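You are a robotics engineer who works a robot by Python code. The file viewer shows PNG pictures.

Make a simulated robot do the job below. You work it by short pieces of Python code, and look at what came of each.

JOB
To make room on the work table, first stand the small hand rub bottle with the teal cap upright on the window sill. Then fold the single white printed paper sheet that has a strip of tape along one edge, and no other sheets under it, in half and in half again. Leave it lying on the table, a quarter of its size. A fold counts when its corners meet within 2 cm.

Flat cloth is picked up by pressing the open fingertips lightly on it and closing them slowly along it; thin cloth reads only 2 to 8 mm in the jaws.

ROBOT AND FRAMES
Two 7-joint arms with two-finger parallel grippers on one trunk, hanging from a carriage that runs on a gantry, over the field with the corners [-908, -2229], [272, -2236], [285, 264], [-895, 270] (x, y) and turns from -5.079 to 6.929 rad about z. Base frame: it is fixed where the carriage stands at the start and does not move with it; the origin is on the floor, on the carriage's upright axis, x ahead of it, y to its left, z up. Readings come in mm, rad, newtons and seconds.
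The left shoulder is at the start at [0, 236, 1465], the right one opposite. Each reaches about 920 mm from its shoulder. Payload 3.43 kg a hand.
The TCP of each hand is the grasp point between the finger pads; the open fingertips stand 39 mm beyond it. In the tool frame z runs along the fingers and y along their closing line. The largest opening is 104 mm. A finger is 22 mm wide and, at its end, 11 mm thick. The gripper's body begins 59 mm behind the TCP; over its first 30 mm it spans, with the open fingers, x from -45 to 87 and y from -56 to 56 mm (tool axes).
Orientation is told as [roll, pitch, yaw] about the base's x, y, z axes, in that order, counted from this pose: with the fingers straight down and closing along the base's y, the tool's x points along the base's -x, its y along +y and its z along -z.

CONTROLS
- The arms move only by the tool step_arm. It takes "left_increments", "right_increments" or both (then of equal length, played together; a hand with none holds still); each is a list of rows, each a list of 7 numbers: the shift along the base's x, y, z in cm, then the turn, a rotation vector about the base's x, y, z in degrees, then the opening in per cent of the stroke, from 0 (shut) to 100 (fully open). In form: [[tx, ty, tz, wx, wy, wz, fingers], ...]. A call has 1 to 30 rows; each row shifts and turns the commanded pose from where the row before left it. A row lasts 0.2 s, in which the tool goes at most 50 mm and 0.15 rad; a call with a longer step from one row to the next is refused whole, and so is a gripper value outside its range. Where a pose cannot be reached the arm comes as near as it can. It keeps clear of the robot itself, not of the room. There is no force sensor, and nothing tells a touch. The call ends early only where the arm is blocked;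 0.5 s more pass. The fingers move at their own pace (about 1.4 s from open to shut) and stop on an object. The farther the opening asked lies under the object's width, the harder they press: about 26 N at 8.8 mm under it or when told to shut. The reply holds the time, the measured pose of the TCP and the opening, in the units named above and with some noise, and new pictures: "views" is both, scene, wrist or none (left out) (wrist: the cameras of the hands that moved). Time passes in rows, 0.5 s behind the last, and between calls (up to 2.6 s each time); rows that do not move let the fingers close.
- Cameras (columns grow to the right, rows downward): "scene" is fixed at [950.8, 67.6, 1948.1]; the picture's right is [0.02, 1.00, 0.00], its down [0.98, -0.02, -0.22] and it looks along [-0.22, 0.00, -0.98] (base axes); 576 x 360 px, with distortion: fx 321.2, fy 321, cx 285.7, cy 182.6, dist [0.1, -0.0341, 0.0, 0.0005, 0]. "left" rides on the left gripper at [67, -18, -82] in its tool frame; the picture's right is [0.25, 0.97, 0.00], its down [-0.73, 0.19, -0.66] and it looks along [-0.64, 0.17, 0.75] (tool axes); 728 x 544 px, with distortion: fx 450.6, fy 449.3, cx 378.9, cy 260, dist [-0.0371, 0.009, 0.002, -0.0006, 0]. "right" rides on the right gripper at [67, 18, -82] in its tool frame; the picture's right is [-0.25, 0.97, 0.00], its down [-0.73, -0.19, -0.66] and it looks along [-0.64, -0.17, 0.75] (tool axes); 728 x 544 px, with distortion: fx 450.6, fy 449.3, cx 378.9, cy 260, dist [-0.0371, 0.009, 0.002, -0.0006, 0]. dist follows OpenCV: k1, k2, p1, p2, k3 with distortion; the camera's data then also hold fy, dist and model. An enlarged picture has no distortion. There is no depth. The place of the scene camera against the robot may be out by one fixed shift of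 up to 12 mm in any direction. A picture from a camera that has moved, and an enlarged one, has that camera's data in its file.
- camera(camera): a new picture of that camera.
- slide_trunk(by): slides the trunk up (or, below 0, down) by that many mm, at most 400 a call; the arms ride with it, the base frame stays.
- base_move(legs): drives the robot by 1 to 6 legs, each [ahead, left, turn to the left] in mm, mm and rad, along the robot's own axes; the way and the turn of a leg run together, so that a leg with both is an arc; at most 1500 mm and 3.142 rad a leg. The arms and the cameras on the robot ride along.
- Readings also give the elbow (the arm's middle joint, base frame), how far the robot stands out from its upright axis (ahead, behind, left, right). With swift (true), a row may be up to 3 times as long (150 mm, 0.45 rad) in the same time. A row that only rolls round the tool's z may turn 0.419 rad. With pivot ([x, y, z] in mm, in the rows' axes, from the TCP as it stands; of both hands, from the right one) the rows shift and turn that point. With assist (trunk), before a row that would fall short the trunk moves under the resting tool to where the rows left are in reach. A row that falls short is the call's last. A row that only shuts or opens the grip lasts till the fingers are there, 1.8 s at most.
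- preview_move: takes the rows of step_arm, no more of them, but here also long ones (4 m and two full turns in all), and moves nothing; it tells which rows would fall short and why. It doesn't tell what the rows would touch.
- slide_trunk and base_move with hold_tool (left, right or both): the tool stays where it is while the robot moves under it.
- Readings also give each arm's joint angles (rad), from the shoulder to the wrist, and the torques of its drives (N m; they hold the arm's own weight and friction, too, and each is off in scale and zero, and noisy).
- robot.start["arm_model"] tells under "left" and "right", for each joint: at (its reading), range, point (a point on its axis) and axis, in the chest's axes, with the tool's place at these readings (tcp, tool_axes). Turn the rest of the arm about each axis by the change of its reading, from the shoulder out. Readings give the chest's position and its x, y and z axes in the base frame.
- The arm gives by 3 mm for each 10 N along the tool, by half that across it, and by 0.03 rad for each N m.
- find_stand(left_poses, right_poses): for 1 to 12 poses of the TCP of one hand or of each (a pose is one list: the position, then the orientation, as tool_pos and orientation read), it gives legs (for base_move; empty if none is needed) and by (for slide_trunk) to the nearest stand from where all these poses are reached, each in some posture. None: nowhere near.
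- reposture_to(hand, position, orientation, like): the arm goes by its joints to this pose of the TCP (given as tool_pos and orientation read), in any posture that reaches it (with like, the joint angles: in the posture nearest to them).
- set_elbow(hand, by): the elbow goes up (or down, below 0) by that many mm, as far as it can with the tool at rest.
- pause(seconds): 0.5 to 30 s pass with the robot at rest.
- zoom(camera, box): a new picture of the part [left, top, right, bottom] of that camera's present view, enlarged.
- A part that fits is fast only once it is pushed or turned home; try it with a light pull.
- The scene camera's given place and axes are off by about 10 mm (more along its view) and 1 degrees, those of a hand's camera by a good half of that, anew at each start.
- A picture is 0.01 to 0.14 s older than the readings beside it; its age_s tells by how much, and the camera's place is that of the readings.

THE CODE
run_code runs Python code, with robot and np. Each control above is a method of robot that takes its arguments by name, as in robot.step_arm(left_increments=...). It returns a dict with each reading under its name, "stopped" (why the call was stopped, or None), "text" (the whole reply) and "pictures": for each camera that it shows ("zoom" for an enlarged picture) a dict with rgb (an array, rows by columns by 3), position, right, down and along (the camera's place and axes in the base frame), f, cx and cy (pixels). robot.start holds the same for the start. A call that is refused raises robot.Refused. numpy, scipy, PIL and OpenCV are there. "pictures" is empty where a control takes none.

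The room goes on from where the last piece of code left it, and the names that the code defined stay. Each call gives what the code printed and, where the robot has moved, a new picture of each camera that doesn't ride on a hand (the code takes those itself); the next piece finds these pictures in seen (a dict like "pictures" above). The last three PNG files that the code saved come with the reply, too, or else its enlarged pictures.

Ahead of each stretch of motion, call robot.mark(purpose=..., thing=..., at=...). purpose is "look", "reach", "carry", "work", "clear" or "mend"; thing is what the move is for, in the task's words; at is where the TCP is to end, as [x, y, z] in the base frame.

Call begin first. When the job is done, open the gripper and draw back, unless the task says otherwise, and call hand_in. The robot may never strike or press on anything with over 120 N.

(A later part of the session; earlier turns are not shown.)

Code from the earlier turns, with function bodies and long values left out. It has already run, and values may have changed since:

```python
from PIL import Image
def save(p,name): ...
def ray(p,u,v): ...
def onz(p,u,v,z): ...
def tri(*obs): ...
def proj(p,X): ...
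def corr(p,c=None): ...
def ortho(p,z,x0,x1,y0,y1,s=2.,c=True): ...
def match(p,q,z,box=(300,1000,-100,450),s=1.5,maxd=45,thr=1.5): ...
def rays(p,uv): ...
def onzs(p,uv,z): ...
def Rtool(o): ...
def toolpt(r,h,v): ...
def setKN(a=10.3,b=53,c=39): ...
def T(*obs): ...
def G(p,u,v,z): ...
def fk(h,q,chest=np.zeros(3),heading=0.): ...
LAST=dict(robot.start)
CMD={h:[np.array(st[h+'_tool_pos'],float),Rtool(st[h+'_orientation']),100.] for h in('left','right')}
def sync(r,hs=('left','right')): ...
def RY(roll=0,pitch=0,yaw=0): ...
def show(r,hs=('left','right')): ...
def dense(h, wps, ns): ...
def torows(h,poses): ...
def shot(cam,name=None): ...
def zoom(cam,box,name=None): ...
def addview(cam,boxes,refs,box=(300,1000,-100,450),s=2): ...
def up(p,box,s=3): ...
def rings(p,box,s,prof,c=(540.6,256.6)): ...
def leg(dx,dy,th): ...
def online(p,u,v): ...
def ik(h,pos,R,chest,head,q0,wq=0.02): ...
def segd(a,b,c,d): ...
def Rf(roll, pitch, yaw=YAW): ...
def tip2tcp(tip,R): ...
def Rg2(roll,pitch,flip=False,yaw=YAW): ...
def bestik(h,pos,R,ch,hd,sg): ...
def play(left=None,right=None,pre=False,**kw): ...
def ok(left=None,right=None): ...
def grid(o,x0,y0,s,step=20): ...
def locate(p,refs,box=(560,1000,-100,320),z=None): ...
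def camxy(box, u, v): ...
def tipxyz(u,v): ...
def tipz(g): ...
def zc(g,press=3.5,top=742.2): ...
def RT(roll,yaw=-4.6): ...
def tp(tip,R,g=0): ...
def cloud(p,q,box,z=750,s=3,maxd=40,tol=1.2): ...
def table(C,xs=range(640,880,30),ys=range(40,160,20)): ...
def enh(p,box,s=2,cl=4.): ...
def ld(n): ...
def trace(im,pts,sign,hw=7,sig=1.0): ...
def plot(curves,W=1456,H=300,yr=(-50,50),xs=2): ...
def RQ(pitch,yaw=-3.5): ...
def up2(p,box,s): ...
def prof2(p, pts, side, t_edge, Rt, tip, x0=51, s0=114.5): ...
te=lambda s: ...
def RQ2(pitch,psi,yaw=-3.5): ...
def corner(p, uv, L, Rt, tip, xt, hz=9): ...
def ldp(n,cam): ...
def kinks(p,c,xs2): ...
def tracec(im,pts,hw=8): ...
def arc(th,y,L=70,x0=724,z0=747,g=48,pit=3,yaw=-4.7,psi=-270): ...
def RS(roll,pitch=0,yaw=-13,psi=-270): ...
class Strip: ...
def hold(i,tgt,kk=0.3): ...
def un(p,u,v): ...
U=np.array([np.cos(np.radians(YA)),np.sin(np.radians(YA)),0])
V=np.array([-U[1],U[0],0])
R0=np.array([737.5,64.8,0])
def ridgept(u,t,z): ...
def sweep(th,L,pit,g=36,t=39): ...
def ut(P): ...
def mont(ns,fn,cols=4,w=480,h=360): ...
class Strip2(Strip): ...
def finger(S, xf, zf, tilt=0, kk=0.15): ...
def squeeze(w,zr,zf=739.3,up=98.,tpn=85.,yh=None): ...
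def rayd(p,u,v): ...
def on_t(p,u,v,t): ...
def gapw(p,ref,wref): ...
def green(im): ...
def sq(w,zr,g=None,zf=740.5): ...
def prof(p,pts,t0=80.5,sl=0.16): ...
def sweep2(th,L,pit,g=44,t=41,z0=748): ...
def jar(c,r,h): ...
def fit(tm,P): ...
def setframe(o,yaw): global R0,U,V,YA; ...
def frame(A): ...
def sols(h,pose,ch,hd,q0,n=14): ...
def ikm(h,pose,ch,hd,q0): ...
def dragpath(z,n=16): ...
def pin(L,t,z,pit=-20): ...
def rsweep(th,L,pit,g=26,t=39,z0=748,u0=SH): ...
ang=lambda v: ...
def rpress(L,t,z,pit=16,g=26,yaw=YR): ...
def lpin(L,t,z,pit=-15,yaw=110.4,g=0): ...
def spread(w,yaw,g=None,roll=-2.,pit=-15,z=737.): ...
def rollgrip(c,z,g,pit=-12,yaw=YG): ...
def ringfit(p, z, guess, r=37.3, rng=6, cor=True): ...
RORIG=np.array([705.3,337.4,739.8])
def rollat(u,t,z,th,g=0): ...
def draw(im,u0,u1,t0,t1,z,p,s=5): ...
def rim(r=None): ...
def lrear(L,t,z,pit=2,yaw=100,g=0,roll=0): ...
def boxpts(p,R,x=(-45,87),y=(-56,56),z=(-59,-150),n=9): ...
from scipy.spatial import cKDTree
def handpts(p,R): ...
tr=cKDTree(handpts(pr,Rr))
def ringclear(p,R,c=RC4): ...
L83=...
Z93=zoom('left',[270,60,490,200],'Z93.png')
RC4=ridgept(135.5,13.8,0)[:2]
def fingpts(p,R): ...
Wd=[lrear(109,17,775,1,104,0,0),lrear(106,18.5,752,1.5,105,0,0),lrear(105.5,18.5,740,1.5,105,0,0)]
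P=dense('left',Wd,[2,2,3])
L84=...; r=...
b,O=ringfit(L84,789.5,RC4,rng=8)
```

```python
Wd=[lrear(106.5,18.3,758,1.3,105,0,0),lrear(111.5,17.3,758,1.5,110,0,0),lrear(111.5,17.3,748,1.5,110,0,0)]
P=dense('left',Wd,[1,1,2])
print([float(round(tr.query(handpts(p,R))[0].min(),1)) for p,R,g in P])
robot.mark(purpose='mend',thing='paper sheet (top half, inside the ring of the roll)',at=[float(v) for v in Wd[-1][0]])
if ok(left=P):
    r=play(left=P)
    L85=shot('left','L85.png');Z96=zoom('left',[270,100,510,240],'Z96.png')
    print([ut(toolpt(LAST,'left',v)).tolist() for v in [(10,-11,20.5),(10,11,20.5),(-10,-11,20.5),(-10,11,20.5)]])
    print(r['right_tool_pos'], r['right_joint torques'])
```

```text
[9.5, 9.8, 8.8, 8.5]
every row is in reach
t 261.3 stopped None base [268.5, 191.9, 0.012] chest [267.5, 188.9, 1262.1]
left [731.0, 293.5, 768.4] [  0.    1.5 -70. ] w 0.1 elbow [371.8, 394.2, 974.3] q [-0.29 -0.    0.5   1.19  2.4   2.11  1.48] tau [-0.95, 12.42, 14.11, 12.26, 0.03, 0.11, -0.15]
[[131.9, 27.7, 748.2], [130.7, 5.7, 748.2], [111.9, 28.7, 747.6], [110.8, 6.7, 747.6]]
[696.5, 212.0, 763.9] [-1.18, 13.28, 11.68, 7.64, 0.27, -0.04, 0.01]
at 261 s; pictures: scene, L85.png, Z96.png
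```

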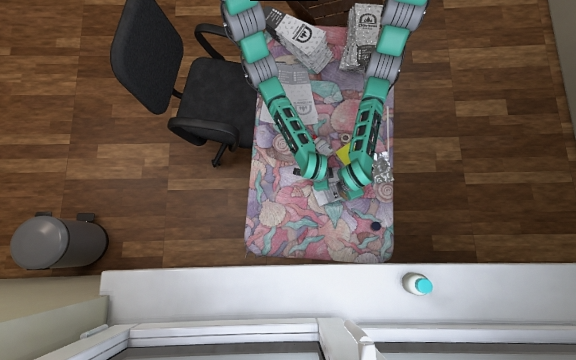

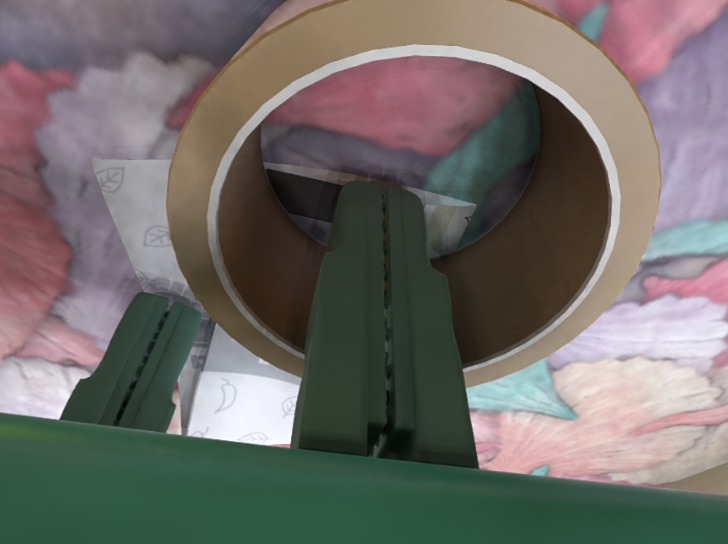

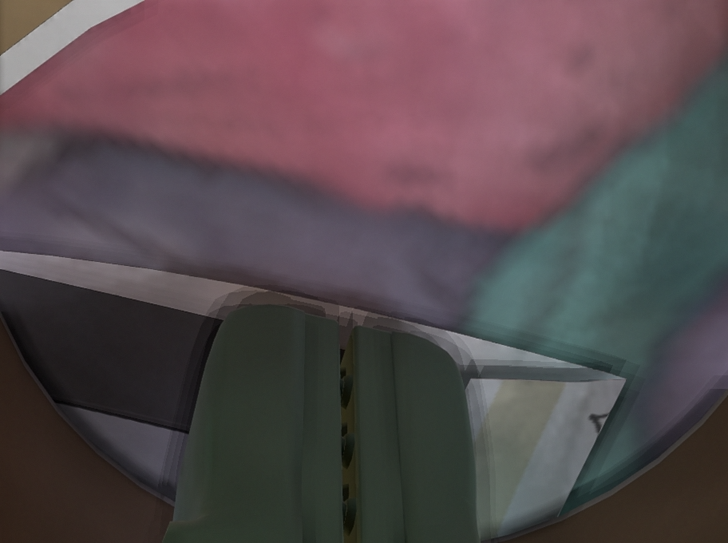

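```python
Wd=[lrear(111,17.5,739.5,2,110,0,0)]
w2=lrear(116.5,14.5,739.5,2,110,0,0)
P=dense('left',Wd+[w2],[3,4])
robot.mark(purpose='work',thing='paper sheet (draw the corners together)',at=[float(v) for v in w2[0]])
if ok(left=P):
    r=play(left=P)
    L86=shot('left','L86.png');Z97=zoom('left',[270,100,510,240],'Z97.png');R86=shot('right','R86.png')
    print([ut(toolpt(LAST,'left',v)).tolist() for v in [(10,-11,20.5),(10,11,20.5),(-10,-11,20.5),(-10,11,20.5)]])
    print(r['right_tool_pos'], r['right_joint torques'])
```

```text
every row is in reach
t 263.1 stopped None base [268.5, 191.9, 0.012] chest [267.7, 188.7, 1262.1]
left [732.3, 297.2, 763.4] [  0.1   1.7 -69.9] w 0.1 elbow [370.6, 395.9, 975.0] q [-0.28 -0.    0.49  1.19  2.41  2.09  1.48] tau [0.32, 10.86, 11.75, 9.2, -0.84, -0.44, -0.14]
[[134.8, 25.0, 743.2], [133.7, 3.0, 743.2], [114.8, 26.0, 742.6], [113.7, 4.0, 742.6]]
[696.7, 212.2, 763.9] [-0.69, 12.7, 11.64, 7.54, -0.13, -0.04, 0.0]
at 263 s; pictures: scene, L86.png, Z97.png, R86.png
```

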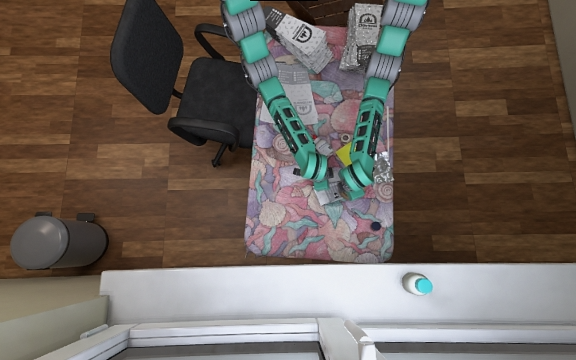

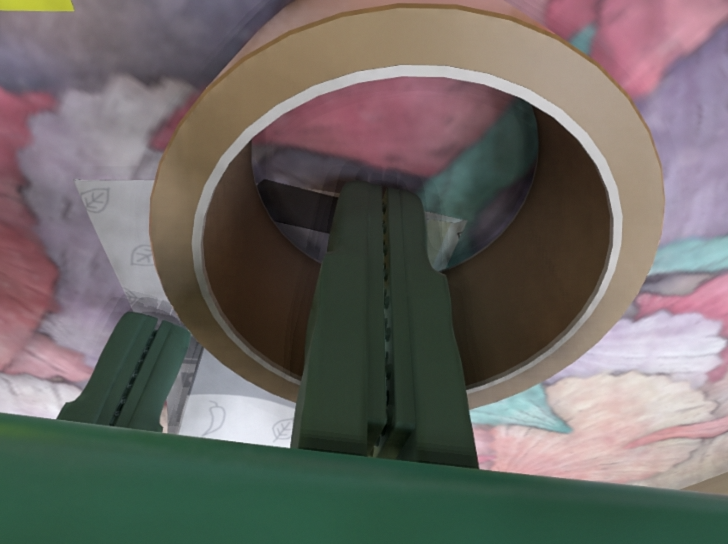

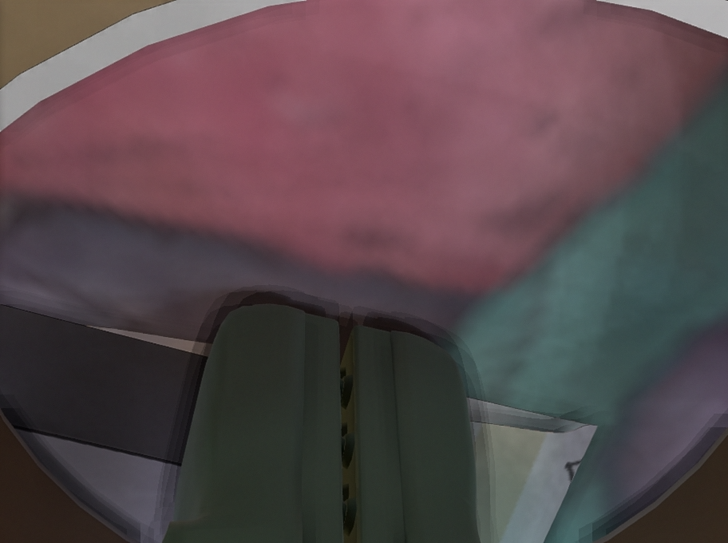

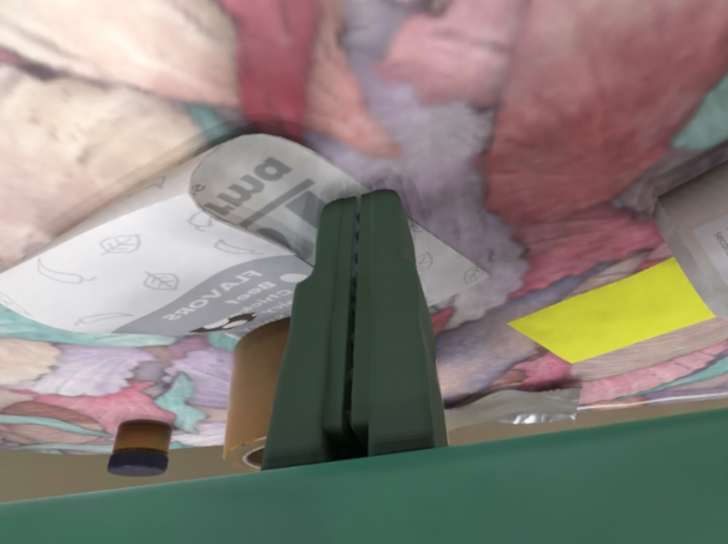

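```python
print(LAST['time_s'],LAST['left_tool_pos'],LAST['right_tool_pos'])
Z98=zoom('scene',[306,164,362,208],'Z98.png')
A=draw(None,85,150,-30,60,743,Z96,s=7);B_=draw(None,85,150,-30,60,743,Z97,s=7);C_=draw(None,85,150,-30,60,743,Z93,s=7)
Image.fromarray(np.hstack([C_,A,B_])).save('o.png')
R87=shot('right','R87.png')
```

```text
263.1 [732.3, 297.2, 763.4] [696.7, 212.2, 763.9]
at 263 s; pictures: Z98.png, o.png, R87.png
```

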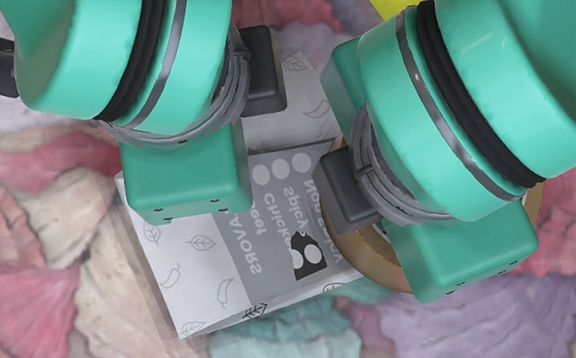

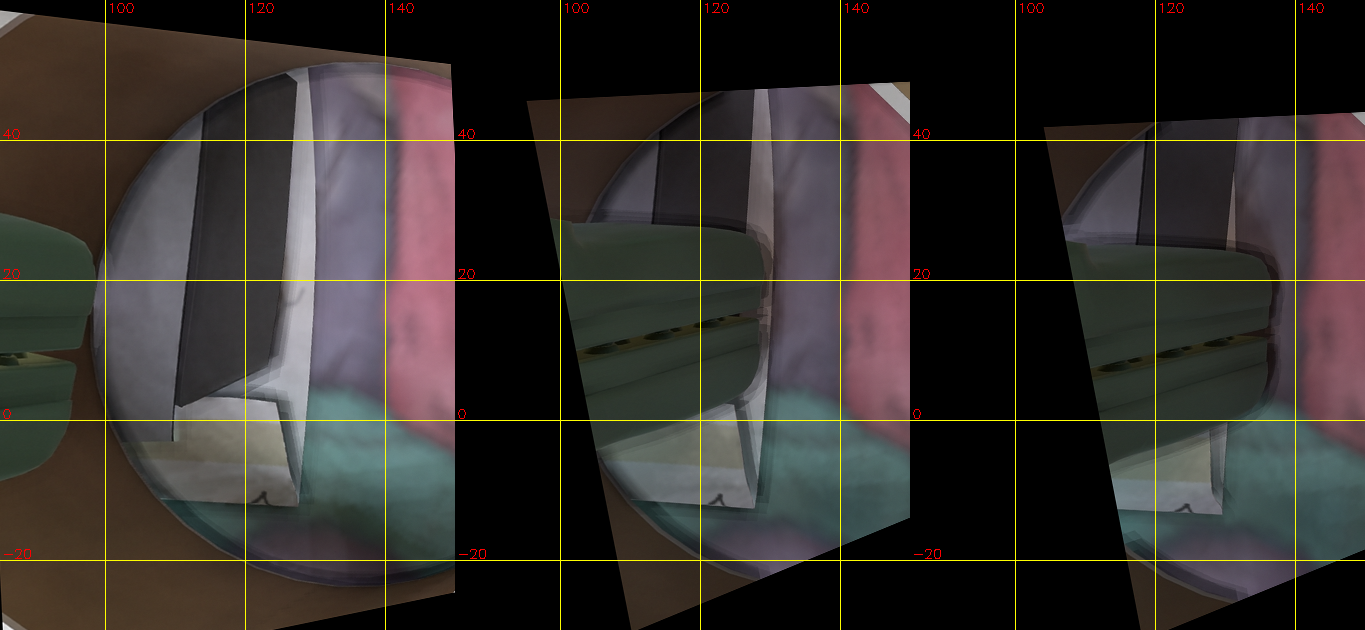

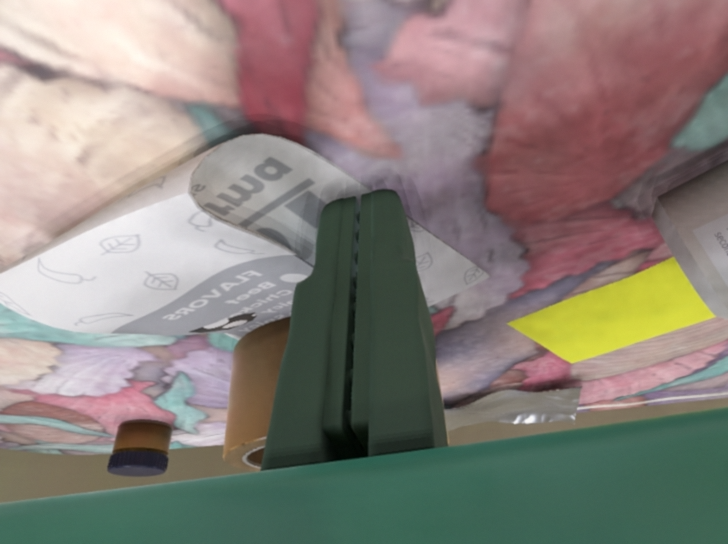

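```python
w2=lrear(118.7,11.3,739.5,2,110,0,0)
P=dense('left',[w2],[3])
robot.mark(purpose='work',thing='paper sheet (draw the corners together)',at=[float(v) for v in w2[0]])
if ok(left=P):
    r=play(left=P)
    Z99=zoom('left',[270,130,510,290],'Z99.png');R88=shot('right','R88.png');Z100=zoom('scene',[306,164,362,208],'Z100.png')
    print([ut(toolpt(LAST,'left',v)).tolist() for v in [(10,-11,20.5),(10,11,20.5),(-10,-11,20.5),(-10,11,20.5)]])
    print(r['right_tool_pos'], r['right_joint torques'])
```

```text
every row is in reach
t 263.9 stopped None base [268.5, 191.9, 0.012] chest [267.6, 188.7, 1262.1]
left [734.0, 300.1, 762.3] [  0.1   1.5 -70. ] w 0.1 elbow [371.1, 396.0, 976.8] q [-0.28  0.    0.49  1.18  2.41  2.09  1.48] tau [1.45, 10.52, 11.09, 8.93, -0.91, -0.59, -0.22]
[[136.8, 22.3, 742.1], [135.6, 0.3, 742.1], [116.8, 23.3, 741.5], [115.7, 1.4, 741.6]]
[696.8, 212.3, 763.9] [-0.75, 12.55, 11.43, 7.34, -0.1, 0.08, -0.02]
at 264 s; pictures: scene, Z99.png, R88.png, Z100.png
```

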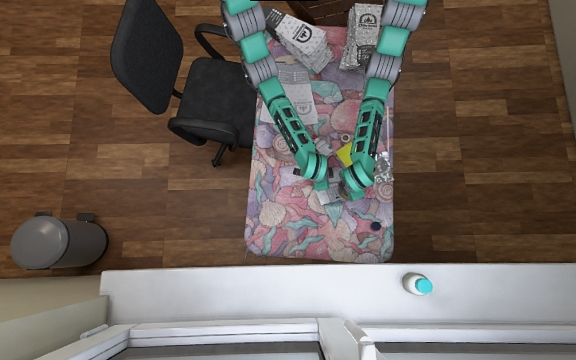

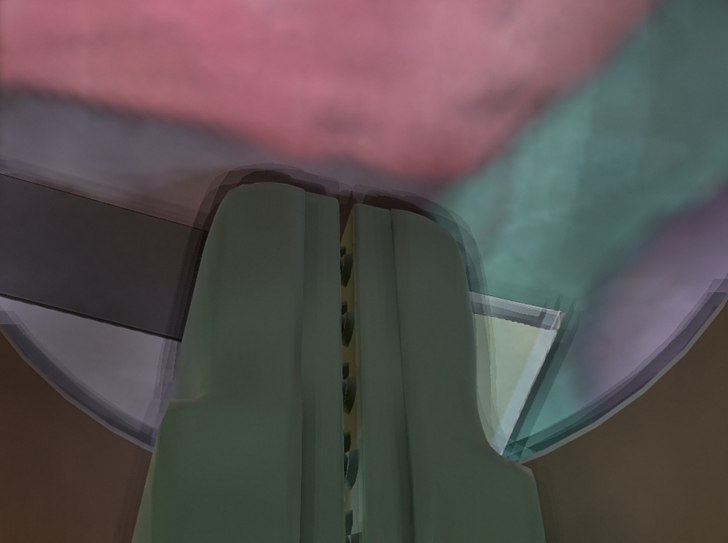

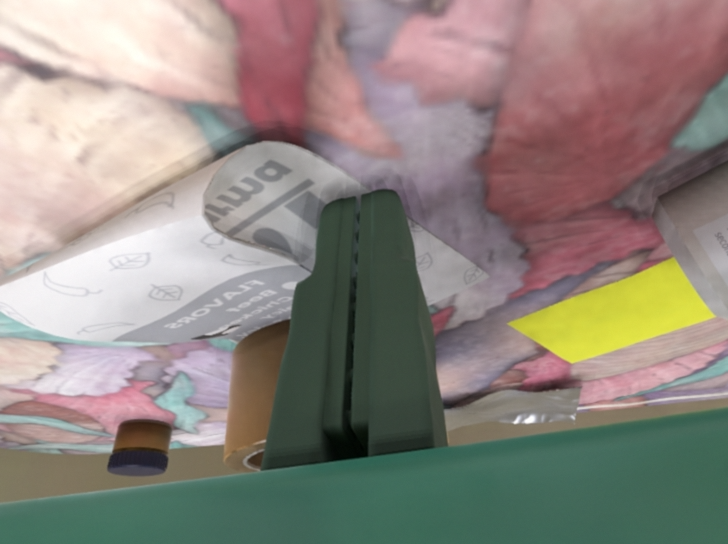

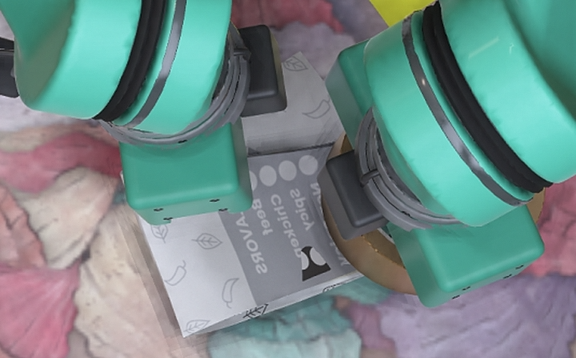

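```python
for nm,a,b in [('ridge open end',(Z100,184,337),(R88,-2,287)),('ridge fold end',(Z100,121,176),(R88,203,205)),('N',(Z100,300,52),(R88,489,276))]:
    P_,e=T(a,b);print(nm,ut(P_),e)
A=draw(None,95,150,-30,50,742.5,Z93,s=8);B_=draw(None,95,150,-30,50,742.5,Z99,s=8)
Image.fromarray(np.hstack([A,B_])).save('o.png')
# profile of the loop's folded-side edge, taken in the plane of that edge
def onplane_t(p,u,v,tf):
    q=corr(p);o=np.array(q['position']);d=onz(q,u,v,700)-o
    s=np.linspace(0,1,2000);X=o+s[:,None]*d;UT=np.c_[(X-R0)@U,(X-R0)@V]
    i=np.argmin(abs(UT[:,1]-tf(UT[:,0])));return ut(X[i]).tolist()
print([onplane_t(R88,*p,lambda u:78+0*u) for p in [(290,146),(262,140),(232,152),(212,178),(203,205)]])
print([onplane_t(R88,*p,lambda u:76-0.27*(u-10)) for p in [(203,205),(212,230),(240,243),(280,254),(310,270)]])
```

```text
ridge open end [  9.5  -4.5 760.5] [1.8, 1.8]
ridge fold end [ 13.6  73.3 771.7] [1.3, 1.3]
N [119.5  95.6 742.4] [0.4, 0.4]
[[31.2, 78.0, 743.4], [22.6, 78.0, 749.6], [15.6, 78.0, 759.8], [12.5, 78.0, 769.4], [11.9, 78.0, 776.2]]
[[13.9, 75.0, 773.2], [17.2, 74.1, 776.2], [25.6, 71.8, 773.0], [41.0, 67.6, 765.1], [57.2, 63.2, 759.2]]
at 264 s; pictures: o.png
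```

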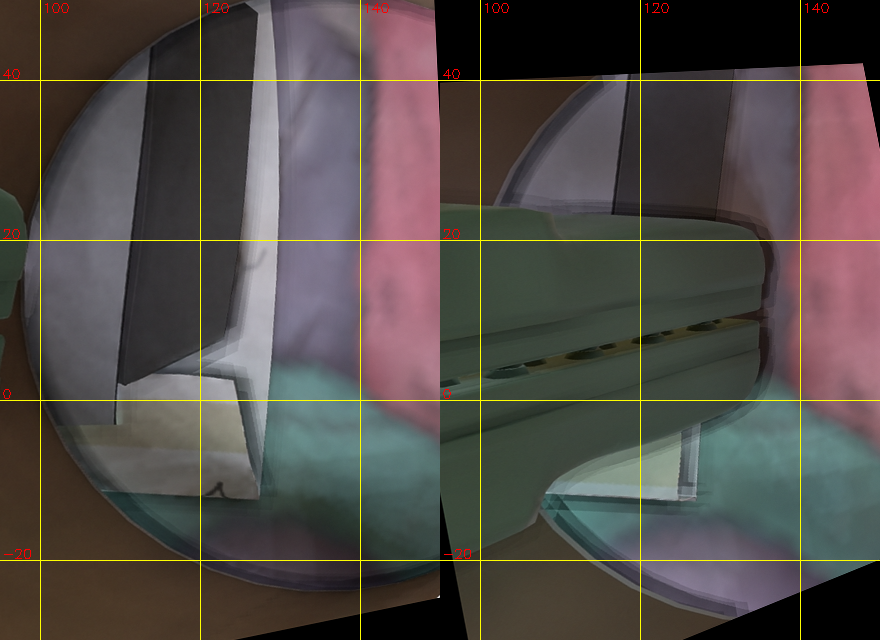

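```python
def rflat(u,t,z,pit=4,yaw=110,g=36,roll=0): return tp(ridgept(u,t,z),RS(roll,pit,yaw,0),g)
hv=rflat(15,36,797)
P=dense('right',[rpress(54,85,762,pit=15,g=0,yaw=95),rpress(46,82,795,pit=13,g=8,yaw=98),hv],[2,2,4])
tl=cKDTree(handpts(np.array(LAST['left_tool_pos']),Rtool(LAST['left_orientation'])))
print([float(round(tl.query(handpts(p,R))[0].min(),1)) for p,R,g in P], float(tl.query(handpts(*rflat(6,36,742)[:2]))[0].min()))
robot.mark(purpose='reach',thing='paper sheet (spine of the second fold)',at=[float(v) for v in hv[0]])
if ok(right=P+[rflat(12,36,770),rflat(6,36,735)]):
    r=play(right=P)
    R89=shot('right','R89.png');L89=shot('left','L89.png');Z101=zoom('scene',[300,164,362,208],'Z101.png')
    print(r['left_tool_pos'],r['left_joint torques'])
```

```text
[16.1, 16.4, 15.1, 15.7, 14.6, 13.3, 16.0, 22.8] 34.97459615226099
every row is in reach
t 266.5 stopped None base [268.5, 191.9, 0.012] chest [267.6, 188.9, 1262.1]
right [755.5, 188.6, 823.5] [-1.000e-01 -4.000e+00  1.101e+02] w 37.5 elbow [418.0, 21.9, 993.9] q [-0.41  0.22  0.4   1.15  2.42  2.22  0.87] tau [-1.24, 20.06, 16.06, 9.73, 0.21, -0.02, 0.01]
[735.1, 302.3, 762.4] [-0.1, 10.1, 11.39, 9.02, -0.26, 0.05, -0.16]
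at 267 s; pictures: scene, R89.png, L89.png, Z101.png
```

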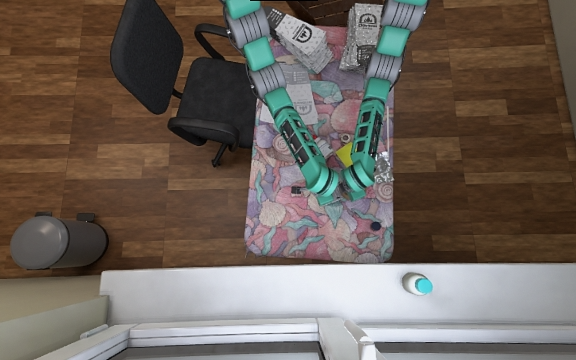

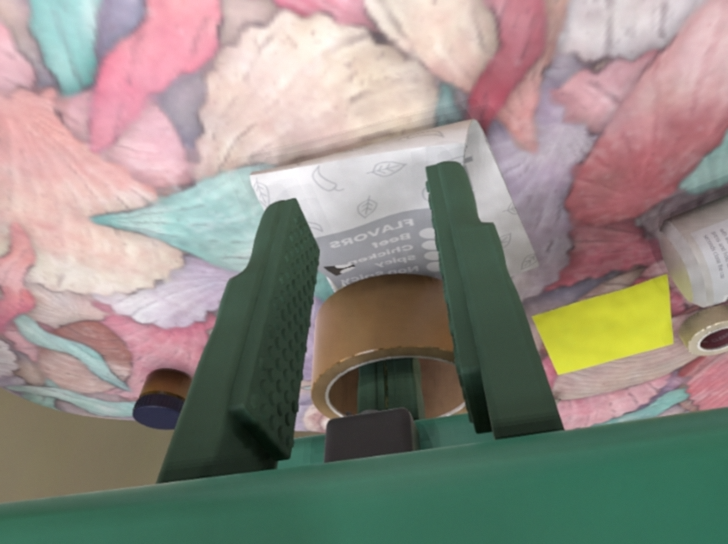

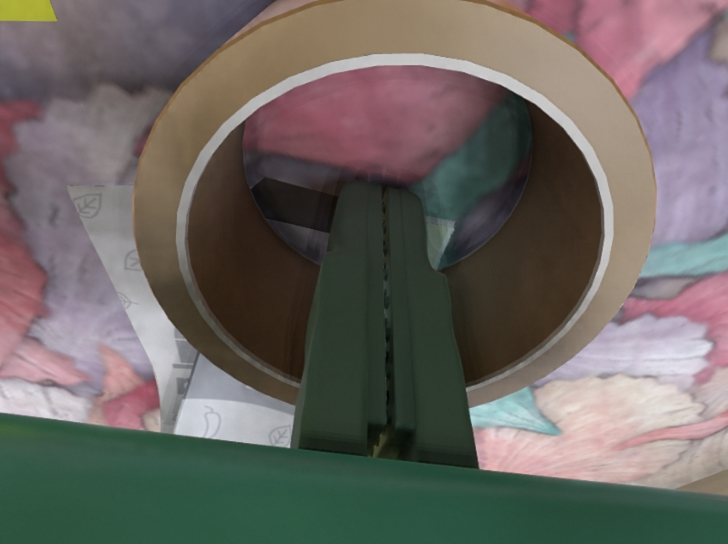

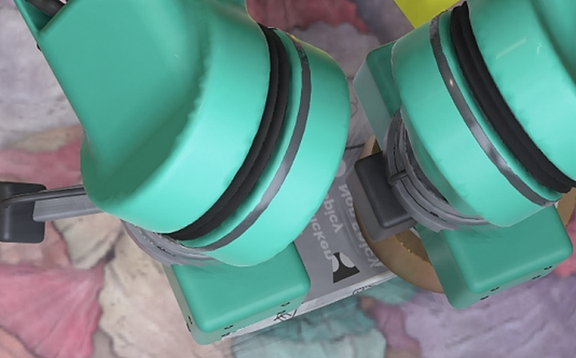

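```python
for z in (755,762,770,778,785): print(z,'open',ut(G(R89,250,175,z)),'fold',ut(G(R89,464,140,z)),ut(G(R89,469,120,z)))
print('N',ut(G(L89,68,186,742.4)),'D',ut(G(L89,454,222,742.5)))
print([ut(toolpt(LAST,'right',v)).tolist() for v in [(10,-24,27),(10,24,27),(-10,-24,27),(-10,24,27)]])
Z102=zoom('right',[230,100,550,300],'Z102.png')
```

```text
755 open [ 16.5 -14.  755. ] fold [ 28.3  68.6 755. ] [ 20.9  71.8 755. ]
762 open [ 12.7 -10.6 762. ] fold [ 24.   68.2 762. ] [ 16.9  71.3 762. ]
770 open [  8.4  -6.6 770. ] fold [ 19.1  67.8 770. ] [ 12.4  70.8 770. ]
778 open [  4.2  -2.5 778. ] fold [ 14.1  67.4 778. ] [  7.9  70.2 778. ]
785 open [5.00e-01 1.00e+00 7.85e+02] fold [  9.8  67.1 785. ] [  3.9  69.7 785. ]
N [122.2  94.5 742.4] D [130.3 -12.  742.5]
[[5.3, 12.1, 795.9], [7.8, 60.0, 795.8], [25.3, 11.1, 797.3], [27.7, 59.0, 797.2]]
at 267 s; pictures: Z102.png
```

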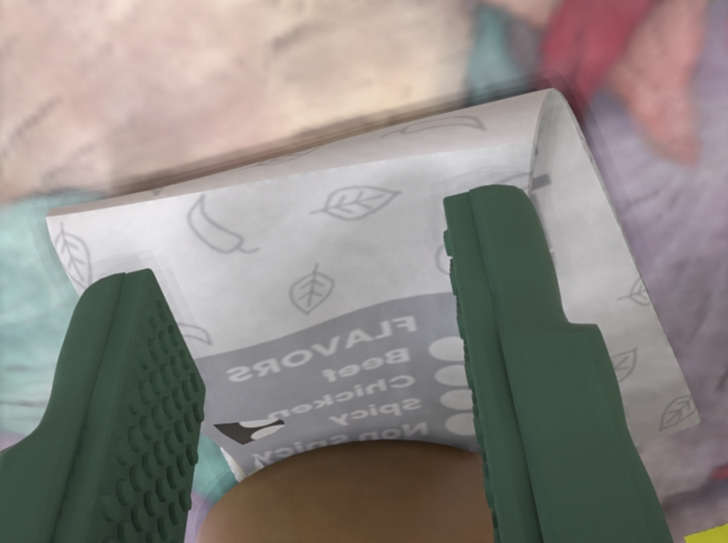

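```python
Wd=[rflat(19,31,781),rflat(14,31,765),rflat(10.5,31,752),rflat(9.5,31,747)]
P=dense('right',Wd,[2,2,2,1])
robot.mark(purpose='work',thing='paper sheet (crease the second fold)',at=[float(v) for v in rflat(9,31,743)[0]])
if ok(right=P):
    r=play(right=P)
    R90=shot('right','R90.png');L90=shot('left','L90.png');Z103=zoom('right',[200,80,560,320],'Z103.png')
    print([ut(toolpt(LAST,'right',v)).tolist() for v in [(10,-24,27),(10,24,27),(-10,-24,27),(-10,24,27)]])
    print(r['left_tool_pos'],r['left_joint torques'])
```

```text
every row is in reach
t 268.3 stopped None base [268.5, 191.9, 0.012] chest [267.9, 188.7, 1262.0]
right [763.4, 184.4, 776.7] [ 1.0e-01 -4.1e+00  1.1e+02] w 37.1 elbow [415.4, 19.1, 991.9] q [-0.4   0.28  0.31  1.08  2.53  2.04  0.96] tau [-1.13, 17.55, 14.01, 8.68, 0.18, -0.04, 0.03]
[[-1.6, 6.5, 749.0], [1.0, 54.5, 749.1], [18.3, 5.5, 750.5], [20.9, 53.4, 750.5]]
[737.1, 301.6, 762.7] [0.42, 9.95, 10.62, 8.95, -0.63, -0.13, -0.22]
at 268 s; pictures: scene, R90.png, L90.png, Z103.png
```

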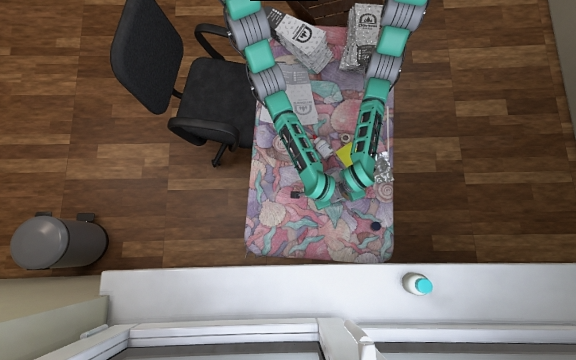

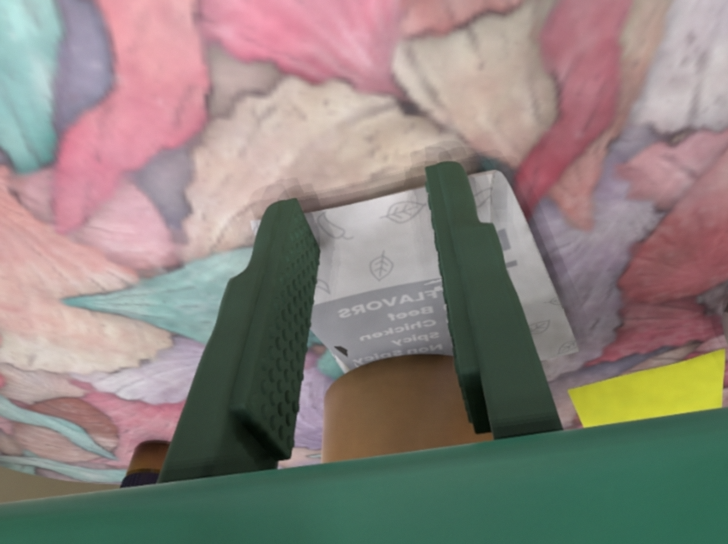

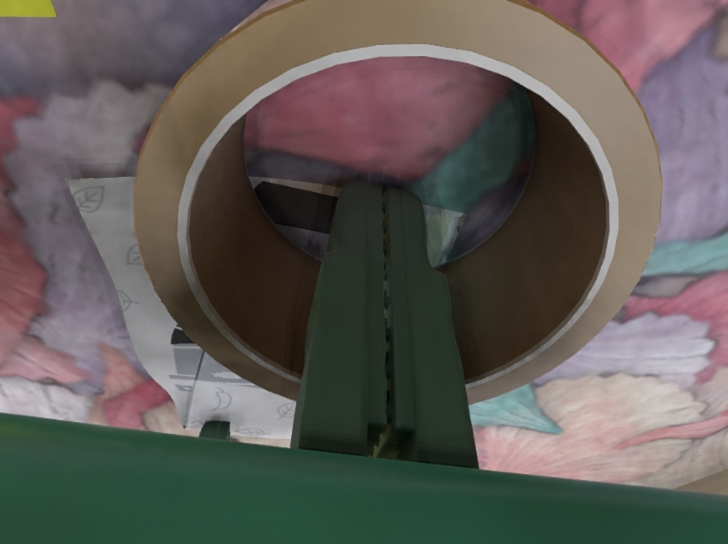

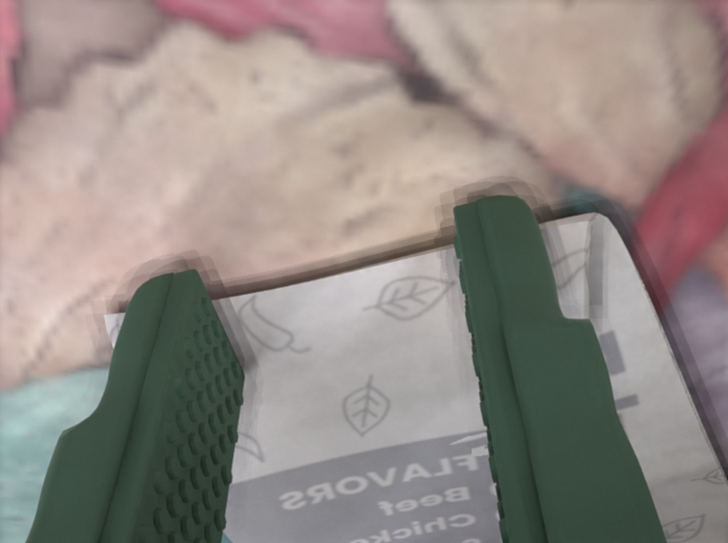

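```python
Z104=zoom('left',[230,130,510,300],'Z104.png');Z105=zoom('left',[40,150,320,450],'Z105.png')
A=draw(None,95,150,-30,55,742.5,Z99,s=8);B_=draw(None,95,150,-30,55,742.5,Z104,s=8)
Image.fromarray(np.hstack([A,B_])).save('o.png')
print('N',ut(G(L90,68,179,742.4)),'D',ut(G(L90,463,213,742.5)))
print('ridge',[ut(G(Z103,*p,749)).tolist() for p in [(106,314),(215,303),(450,250),(590,218)]])
```

```text
N [122.1  94.5 742.4] D [131.8 -14.9 742.5]
ridge [[3.8, -7.0, 749.0], [7.4, 9.5, 749.0], [9.5, 45.9, 749.0], [10.6, 66.2, 749.0]]
at 268 s; pictures: Z104.png, Z105.png, o.png
```

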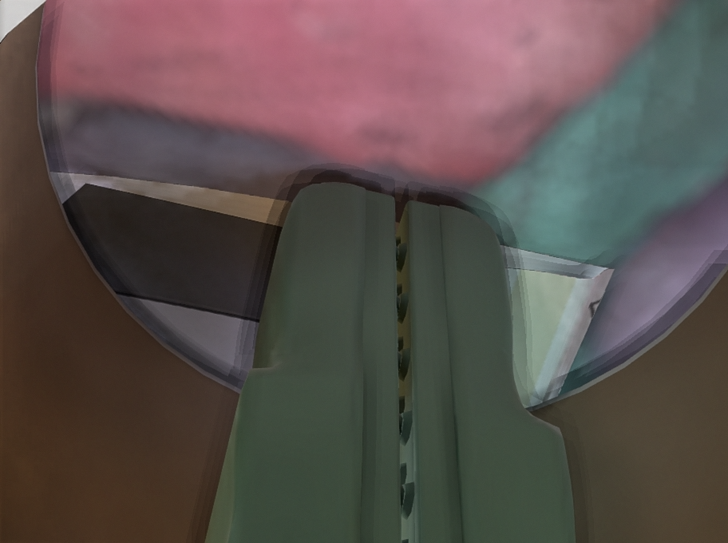

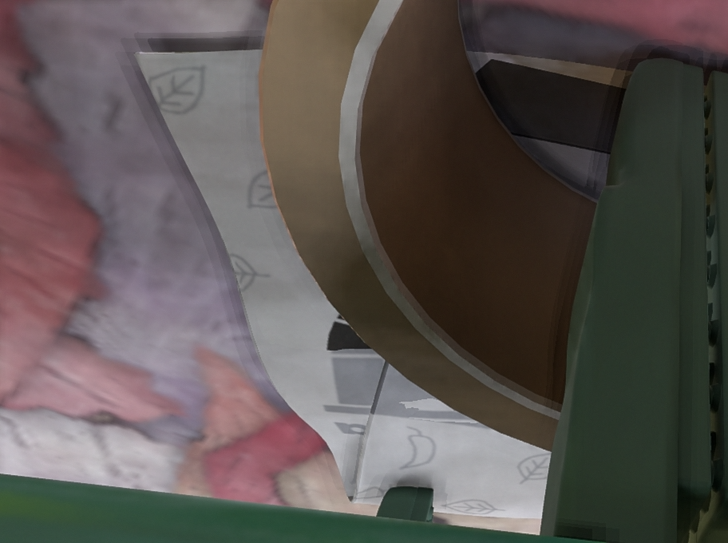

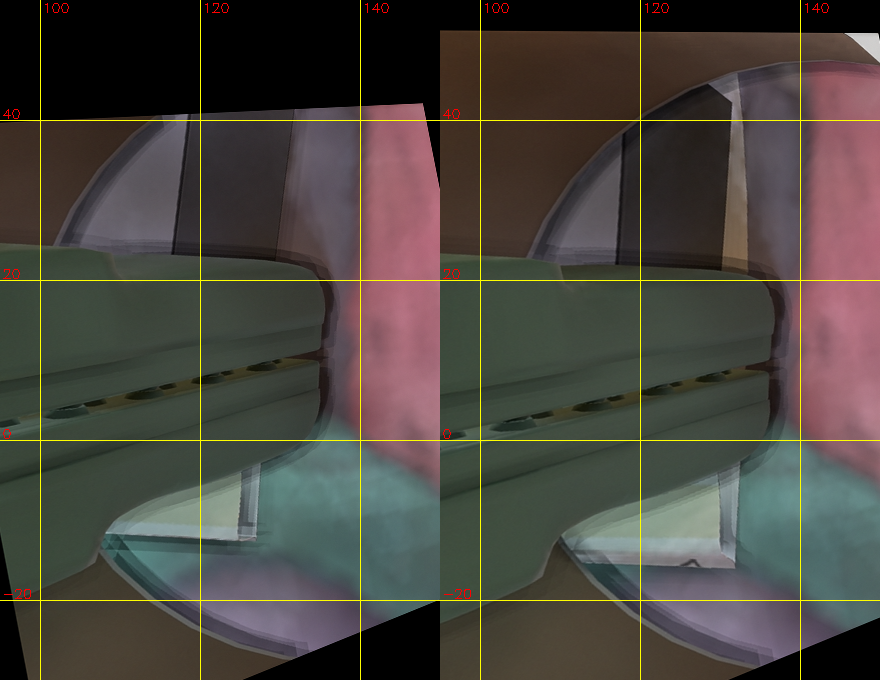

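```python
Wd=[rflat(11,31,754),rflat(14,31,766),rflat(14,31,782,pit=6),rflat(0,28,815,pit=12)]
P=dense('right',Wd,[2,2,1,2])
robot.mark(purpose='clear',thing='paper sheet (spine of the second fold)',at=[float(v) for v in Wd[-1][0]])
if ok(right=P):
    r=play(right=P)
    R91=shot('right','R91.png');L91=shot('left','L91.png');Z106=zoom('scene',[300,164,362,208],'Z106.png')
    print(r['left_tool_pos'],r['left_joint torques'])
```

```text
every row is in reach
t 270.3 stopped None base [268.5, 191.9, 0.012] chest [267.7, 188.9, 1262.1]
right [769.6, 173.7, 843.1] [-1.00e-01 -1.19e+01  1.10e+02] w 37.7 elbow [429.1, 9.1, 1001.7] q [-0.33  0.26  0.41  1.14  2.54  2.27  0.78] tau [-1.18, 20.72, 15.97, 9.52, 0.27, 0.11, 0.04]
[735.2, 302.1, 762.0] [0.38, 10.15, 11.05, 8.97, -0.27, 0.08, -0.16]
at 270 s; pictures: scene, R91.png, L91.png, Z106.png
```

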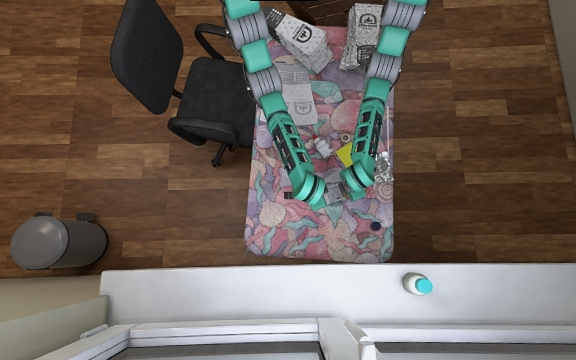

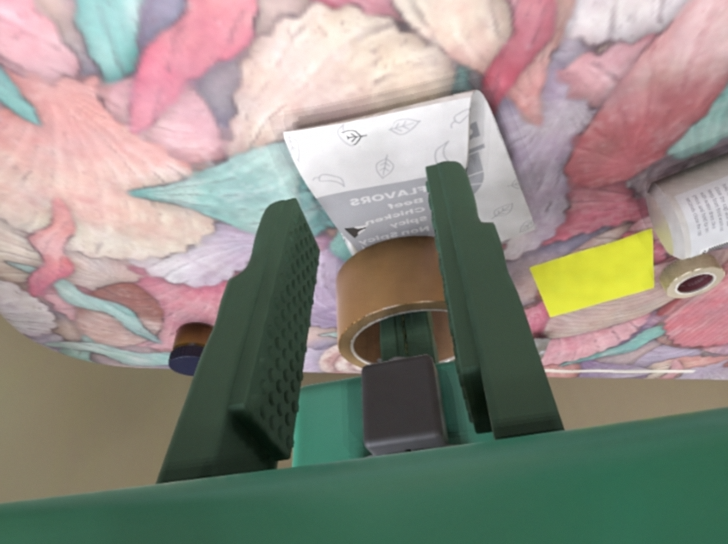

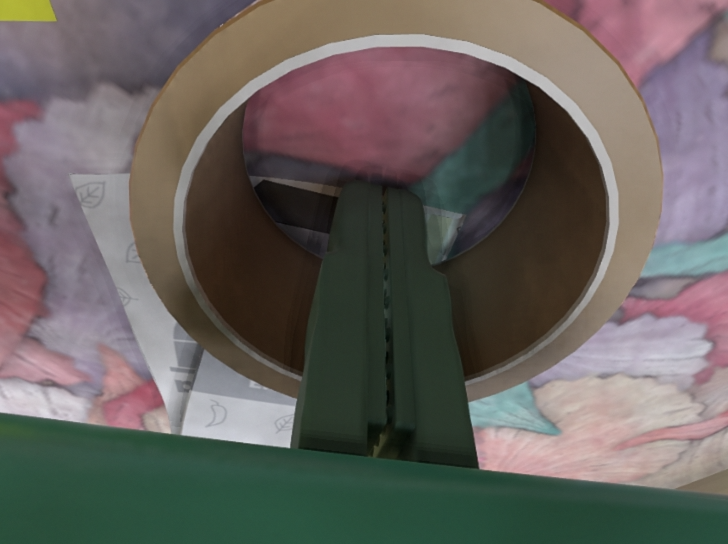

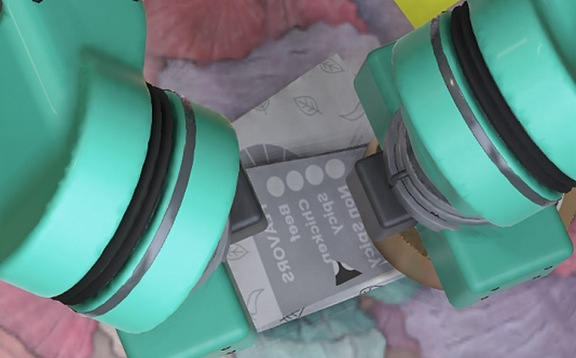

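```python
Wd=[lrear(119,11.3,748,2,110,0,0),lrear(121,11,775,0,110,0,0),lrear(122,11,808,-3,110,0,0)]
P=dense('left',Wd,[2,2,2])
robot.mark(purpose='clear',thing='paper sheet (top half, inside the ring of the roll)',at=[float(v) for v in Wd[-1][0]])
if ok(left=P):
    r=play(left=P)
    L92=shot('left','L92.png');R92=shot('right','R92.png');Z107=zoom('left',[270,70,490,220],'Z107.png')
```

```text
every row is in reach
t 272.0 stopped None base [268.5, 191.9, 0.012] chest [267.3, 189.0, 1262.0]
left [732.3, 306.7, 827.7] [  0.1  -2.8 -69.9] w 0.1 elbow [364.8, 402.1, 980.7] q [-0.24 -0.08  0.61  1.3   2.36  2.27  1.34] tau [-1.03, 12.96, 14.41, 11.23, 0.02, 0.17, -0.21]
at 272 s; pictures: scene, L92.png, R92.png, Z107.png
```

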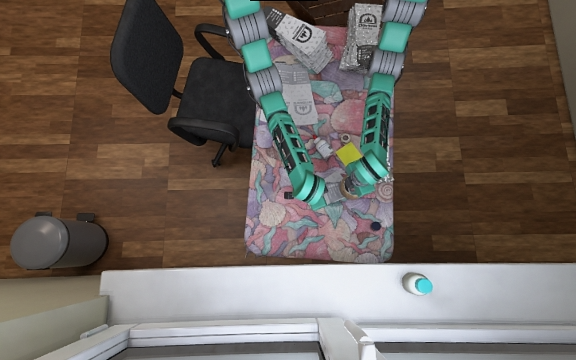

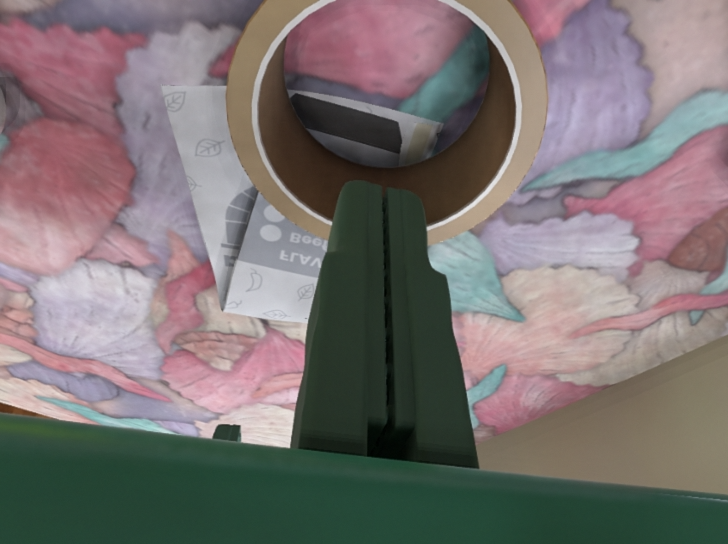

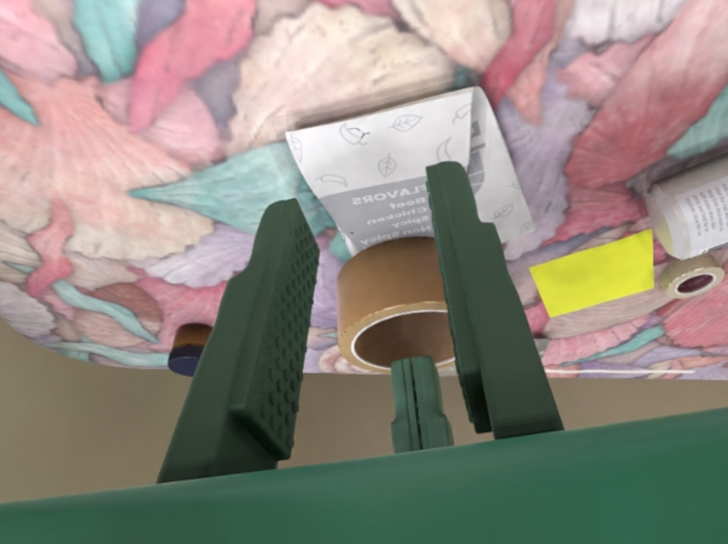

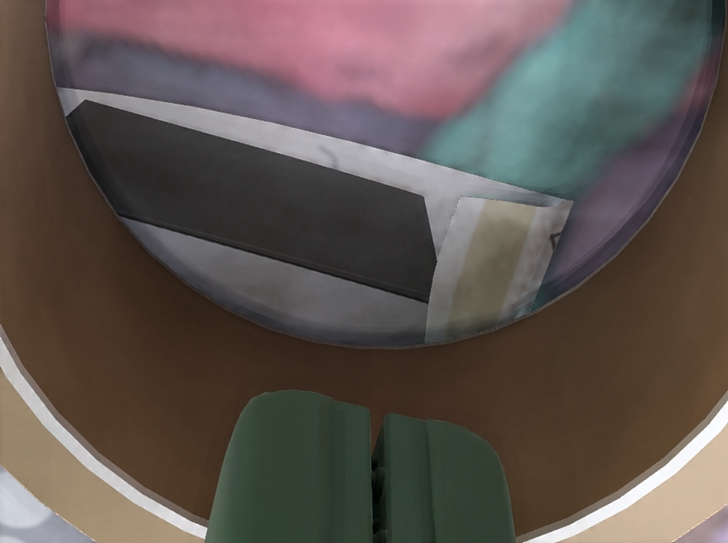

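```python
A=draw(None,95,150,-30,55,743,Z93,s=8);B_=draw(None,95,150,-30,55,743,Z107,s=8)
Image.fromarray(np.hstack([A,B_])).save('o.png')
def pts(p,l,z=743): return np.array([ut(G(p,*q,z))[:2] for q in l])
old=pts(Z93,[(404,259),(47,208),(484,370),(579,231),(446,251)]);new=pts(Z107,[(423,196),(86,100),(573,201),(459,197)])
print(old,new)
a=old[1]-old[0];b=new[1]-new[0];th=np.arctan2(b[1],b[0])-np.arctan2(a[1],a[0]);Q=np.array([[np.cos(th),-np.sin(th)],[np.sin(th),np.cos(th)]])
Bn=new[0]+Q@(old[2]-old[0]);print('len',np.linalg.norm(a),np.linalg.norm(b),'turn',np.degrees(th),'B',Bn,'gap',new[2]-Bn,np.linalg.norm(new[2]-Bn),'old gap',np.linalg.norm(old[3]-old[2]))
P_,e=T((L92,223,313),(R92,471,91));print('fold end',ut(P_),e)
b,O=ringfit(L92,789.5,ridgept(142,10,0)[:2],rng=8);print('ring',b,ut([b[1],b[2],790]),np.linalg.norm(b[1:]-RORIG[:2]))
Z108=zoom('scene',[300,164,362,208],'Z108.png')
Z109=zoom('right',[270,70,550,270],'Z109.png')
```

```text
[[123.2   7.5]
 [127.3  48.1]
 [109.4  -3.1]
 [127.5 -12.2]
 [124.4   2.7]] [[130.6   3.5]
 [134.1  43.8]
 [133.6 -14.3]
 [131.3  -0.8]]
len 40.80649458113255 40.45169959346578 turn 0.8028721913395195 B [116.94988527  -7.29232913] gap [16.65011473 -7.00767087] 18.064710666674934 old gap 20.258825237411962
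fold end [ 13.7  69.1 758.1] [1.9, 1.9]
ring [ 80.27 724.61 320.86] [148.5  12.4 790. ] 25.425335789326382
at 272 s; pictures: o.png, Z108.png, Z109.png
```

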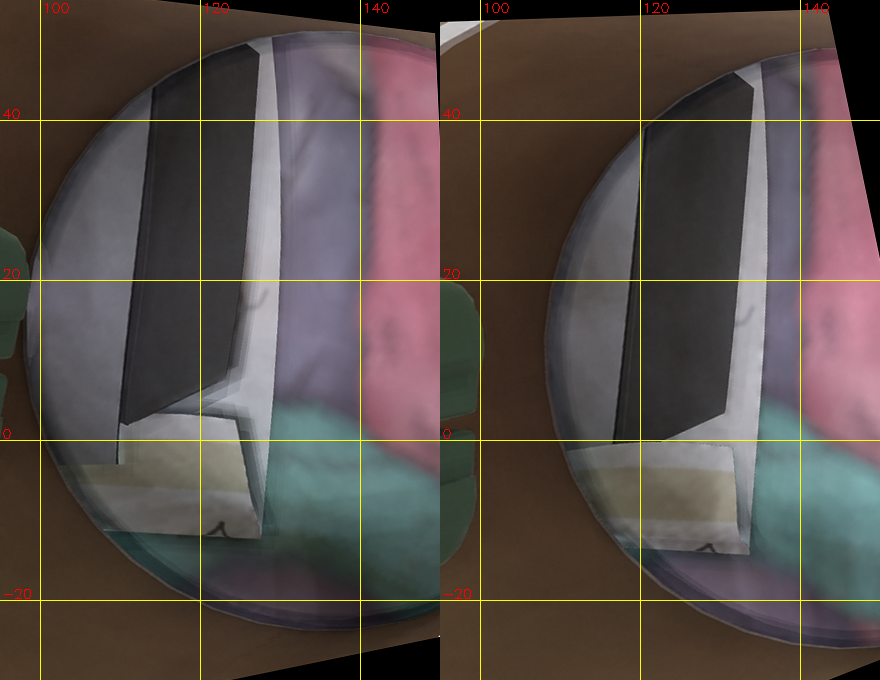

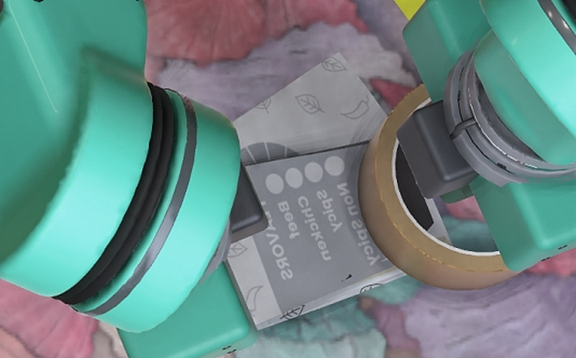

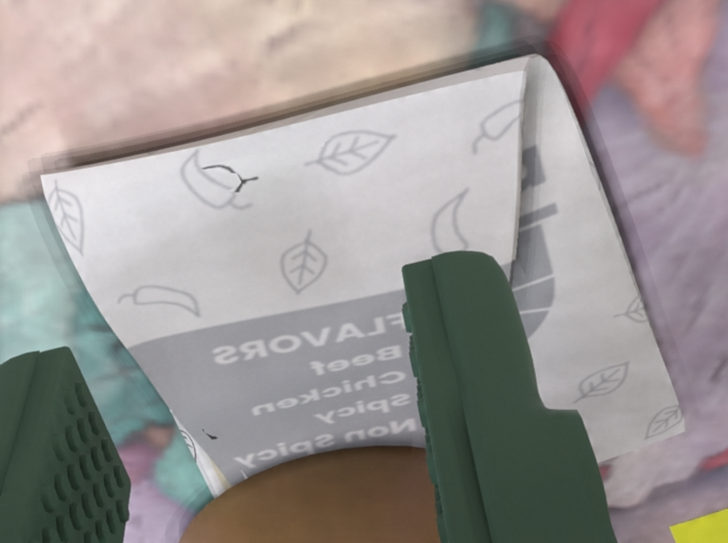

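```python
print('top edge',[ut(G(Z108,*p,z)).tolist() for p,z in [((247,167),750),((300,157),747),((371,143),744)]])
print('bottom edge',[ut(G(Z108,*p,742)).tolist() for p in [(234,124),(285,88),(338,52)]])
print('R: top edge',[ut(G(Z109,*p,z)).tolist() for p,z in [((526,70),759),((520,190),754),((513,262),751)]])
print('R: bottom edge',[ut(G(Z109,*p,742)).tolist() for p in [(575,110),(620,235),(686,432)]])
inner=pts(Z107,[(57,85),(120,215),(250,320),(380,348),(520,318),(630,240),(705,115)],744)
from scipy.optimize import least_squares
c=least_squares(lambda c:np.linalg.norm(inner-c[:2],axis=1)-c[2],[145,12,37]).x;print('ring bottom',c)
```

```text
top edge [[60.4, 60.3, 750.0], [85.6, 54.6, 747.0], [119.4, 47.3, 744.0]]
bottom edge [[65.6, 82.5, 742.0], [95.0, 88.0, 742.0], [125.5, 93.3, 742.0]]
R: top edge [[13.4, 67.8, 759.0], [38.6, 64.2, 754.0], [56.5, 60.8, 751.0]]
R: bottom edge [[35.2, 76.3, 742.0], [65.3, 81.4, 742.0], [128.9, 91.3, 742.0]]
ring bottom [145.89156691  11.40301278  37.02835294]
at 272 s; pictures: none, as the robot has not moved
```

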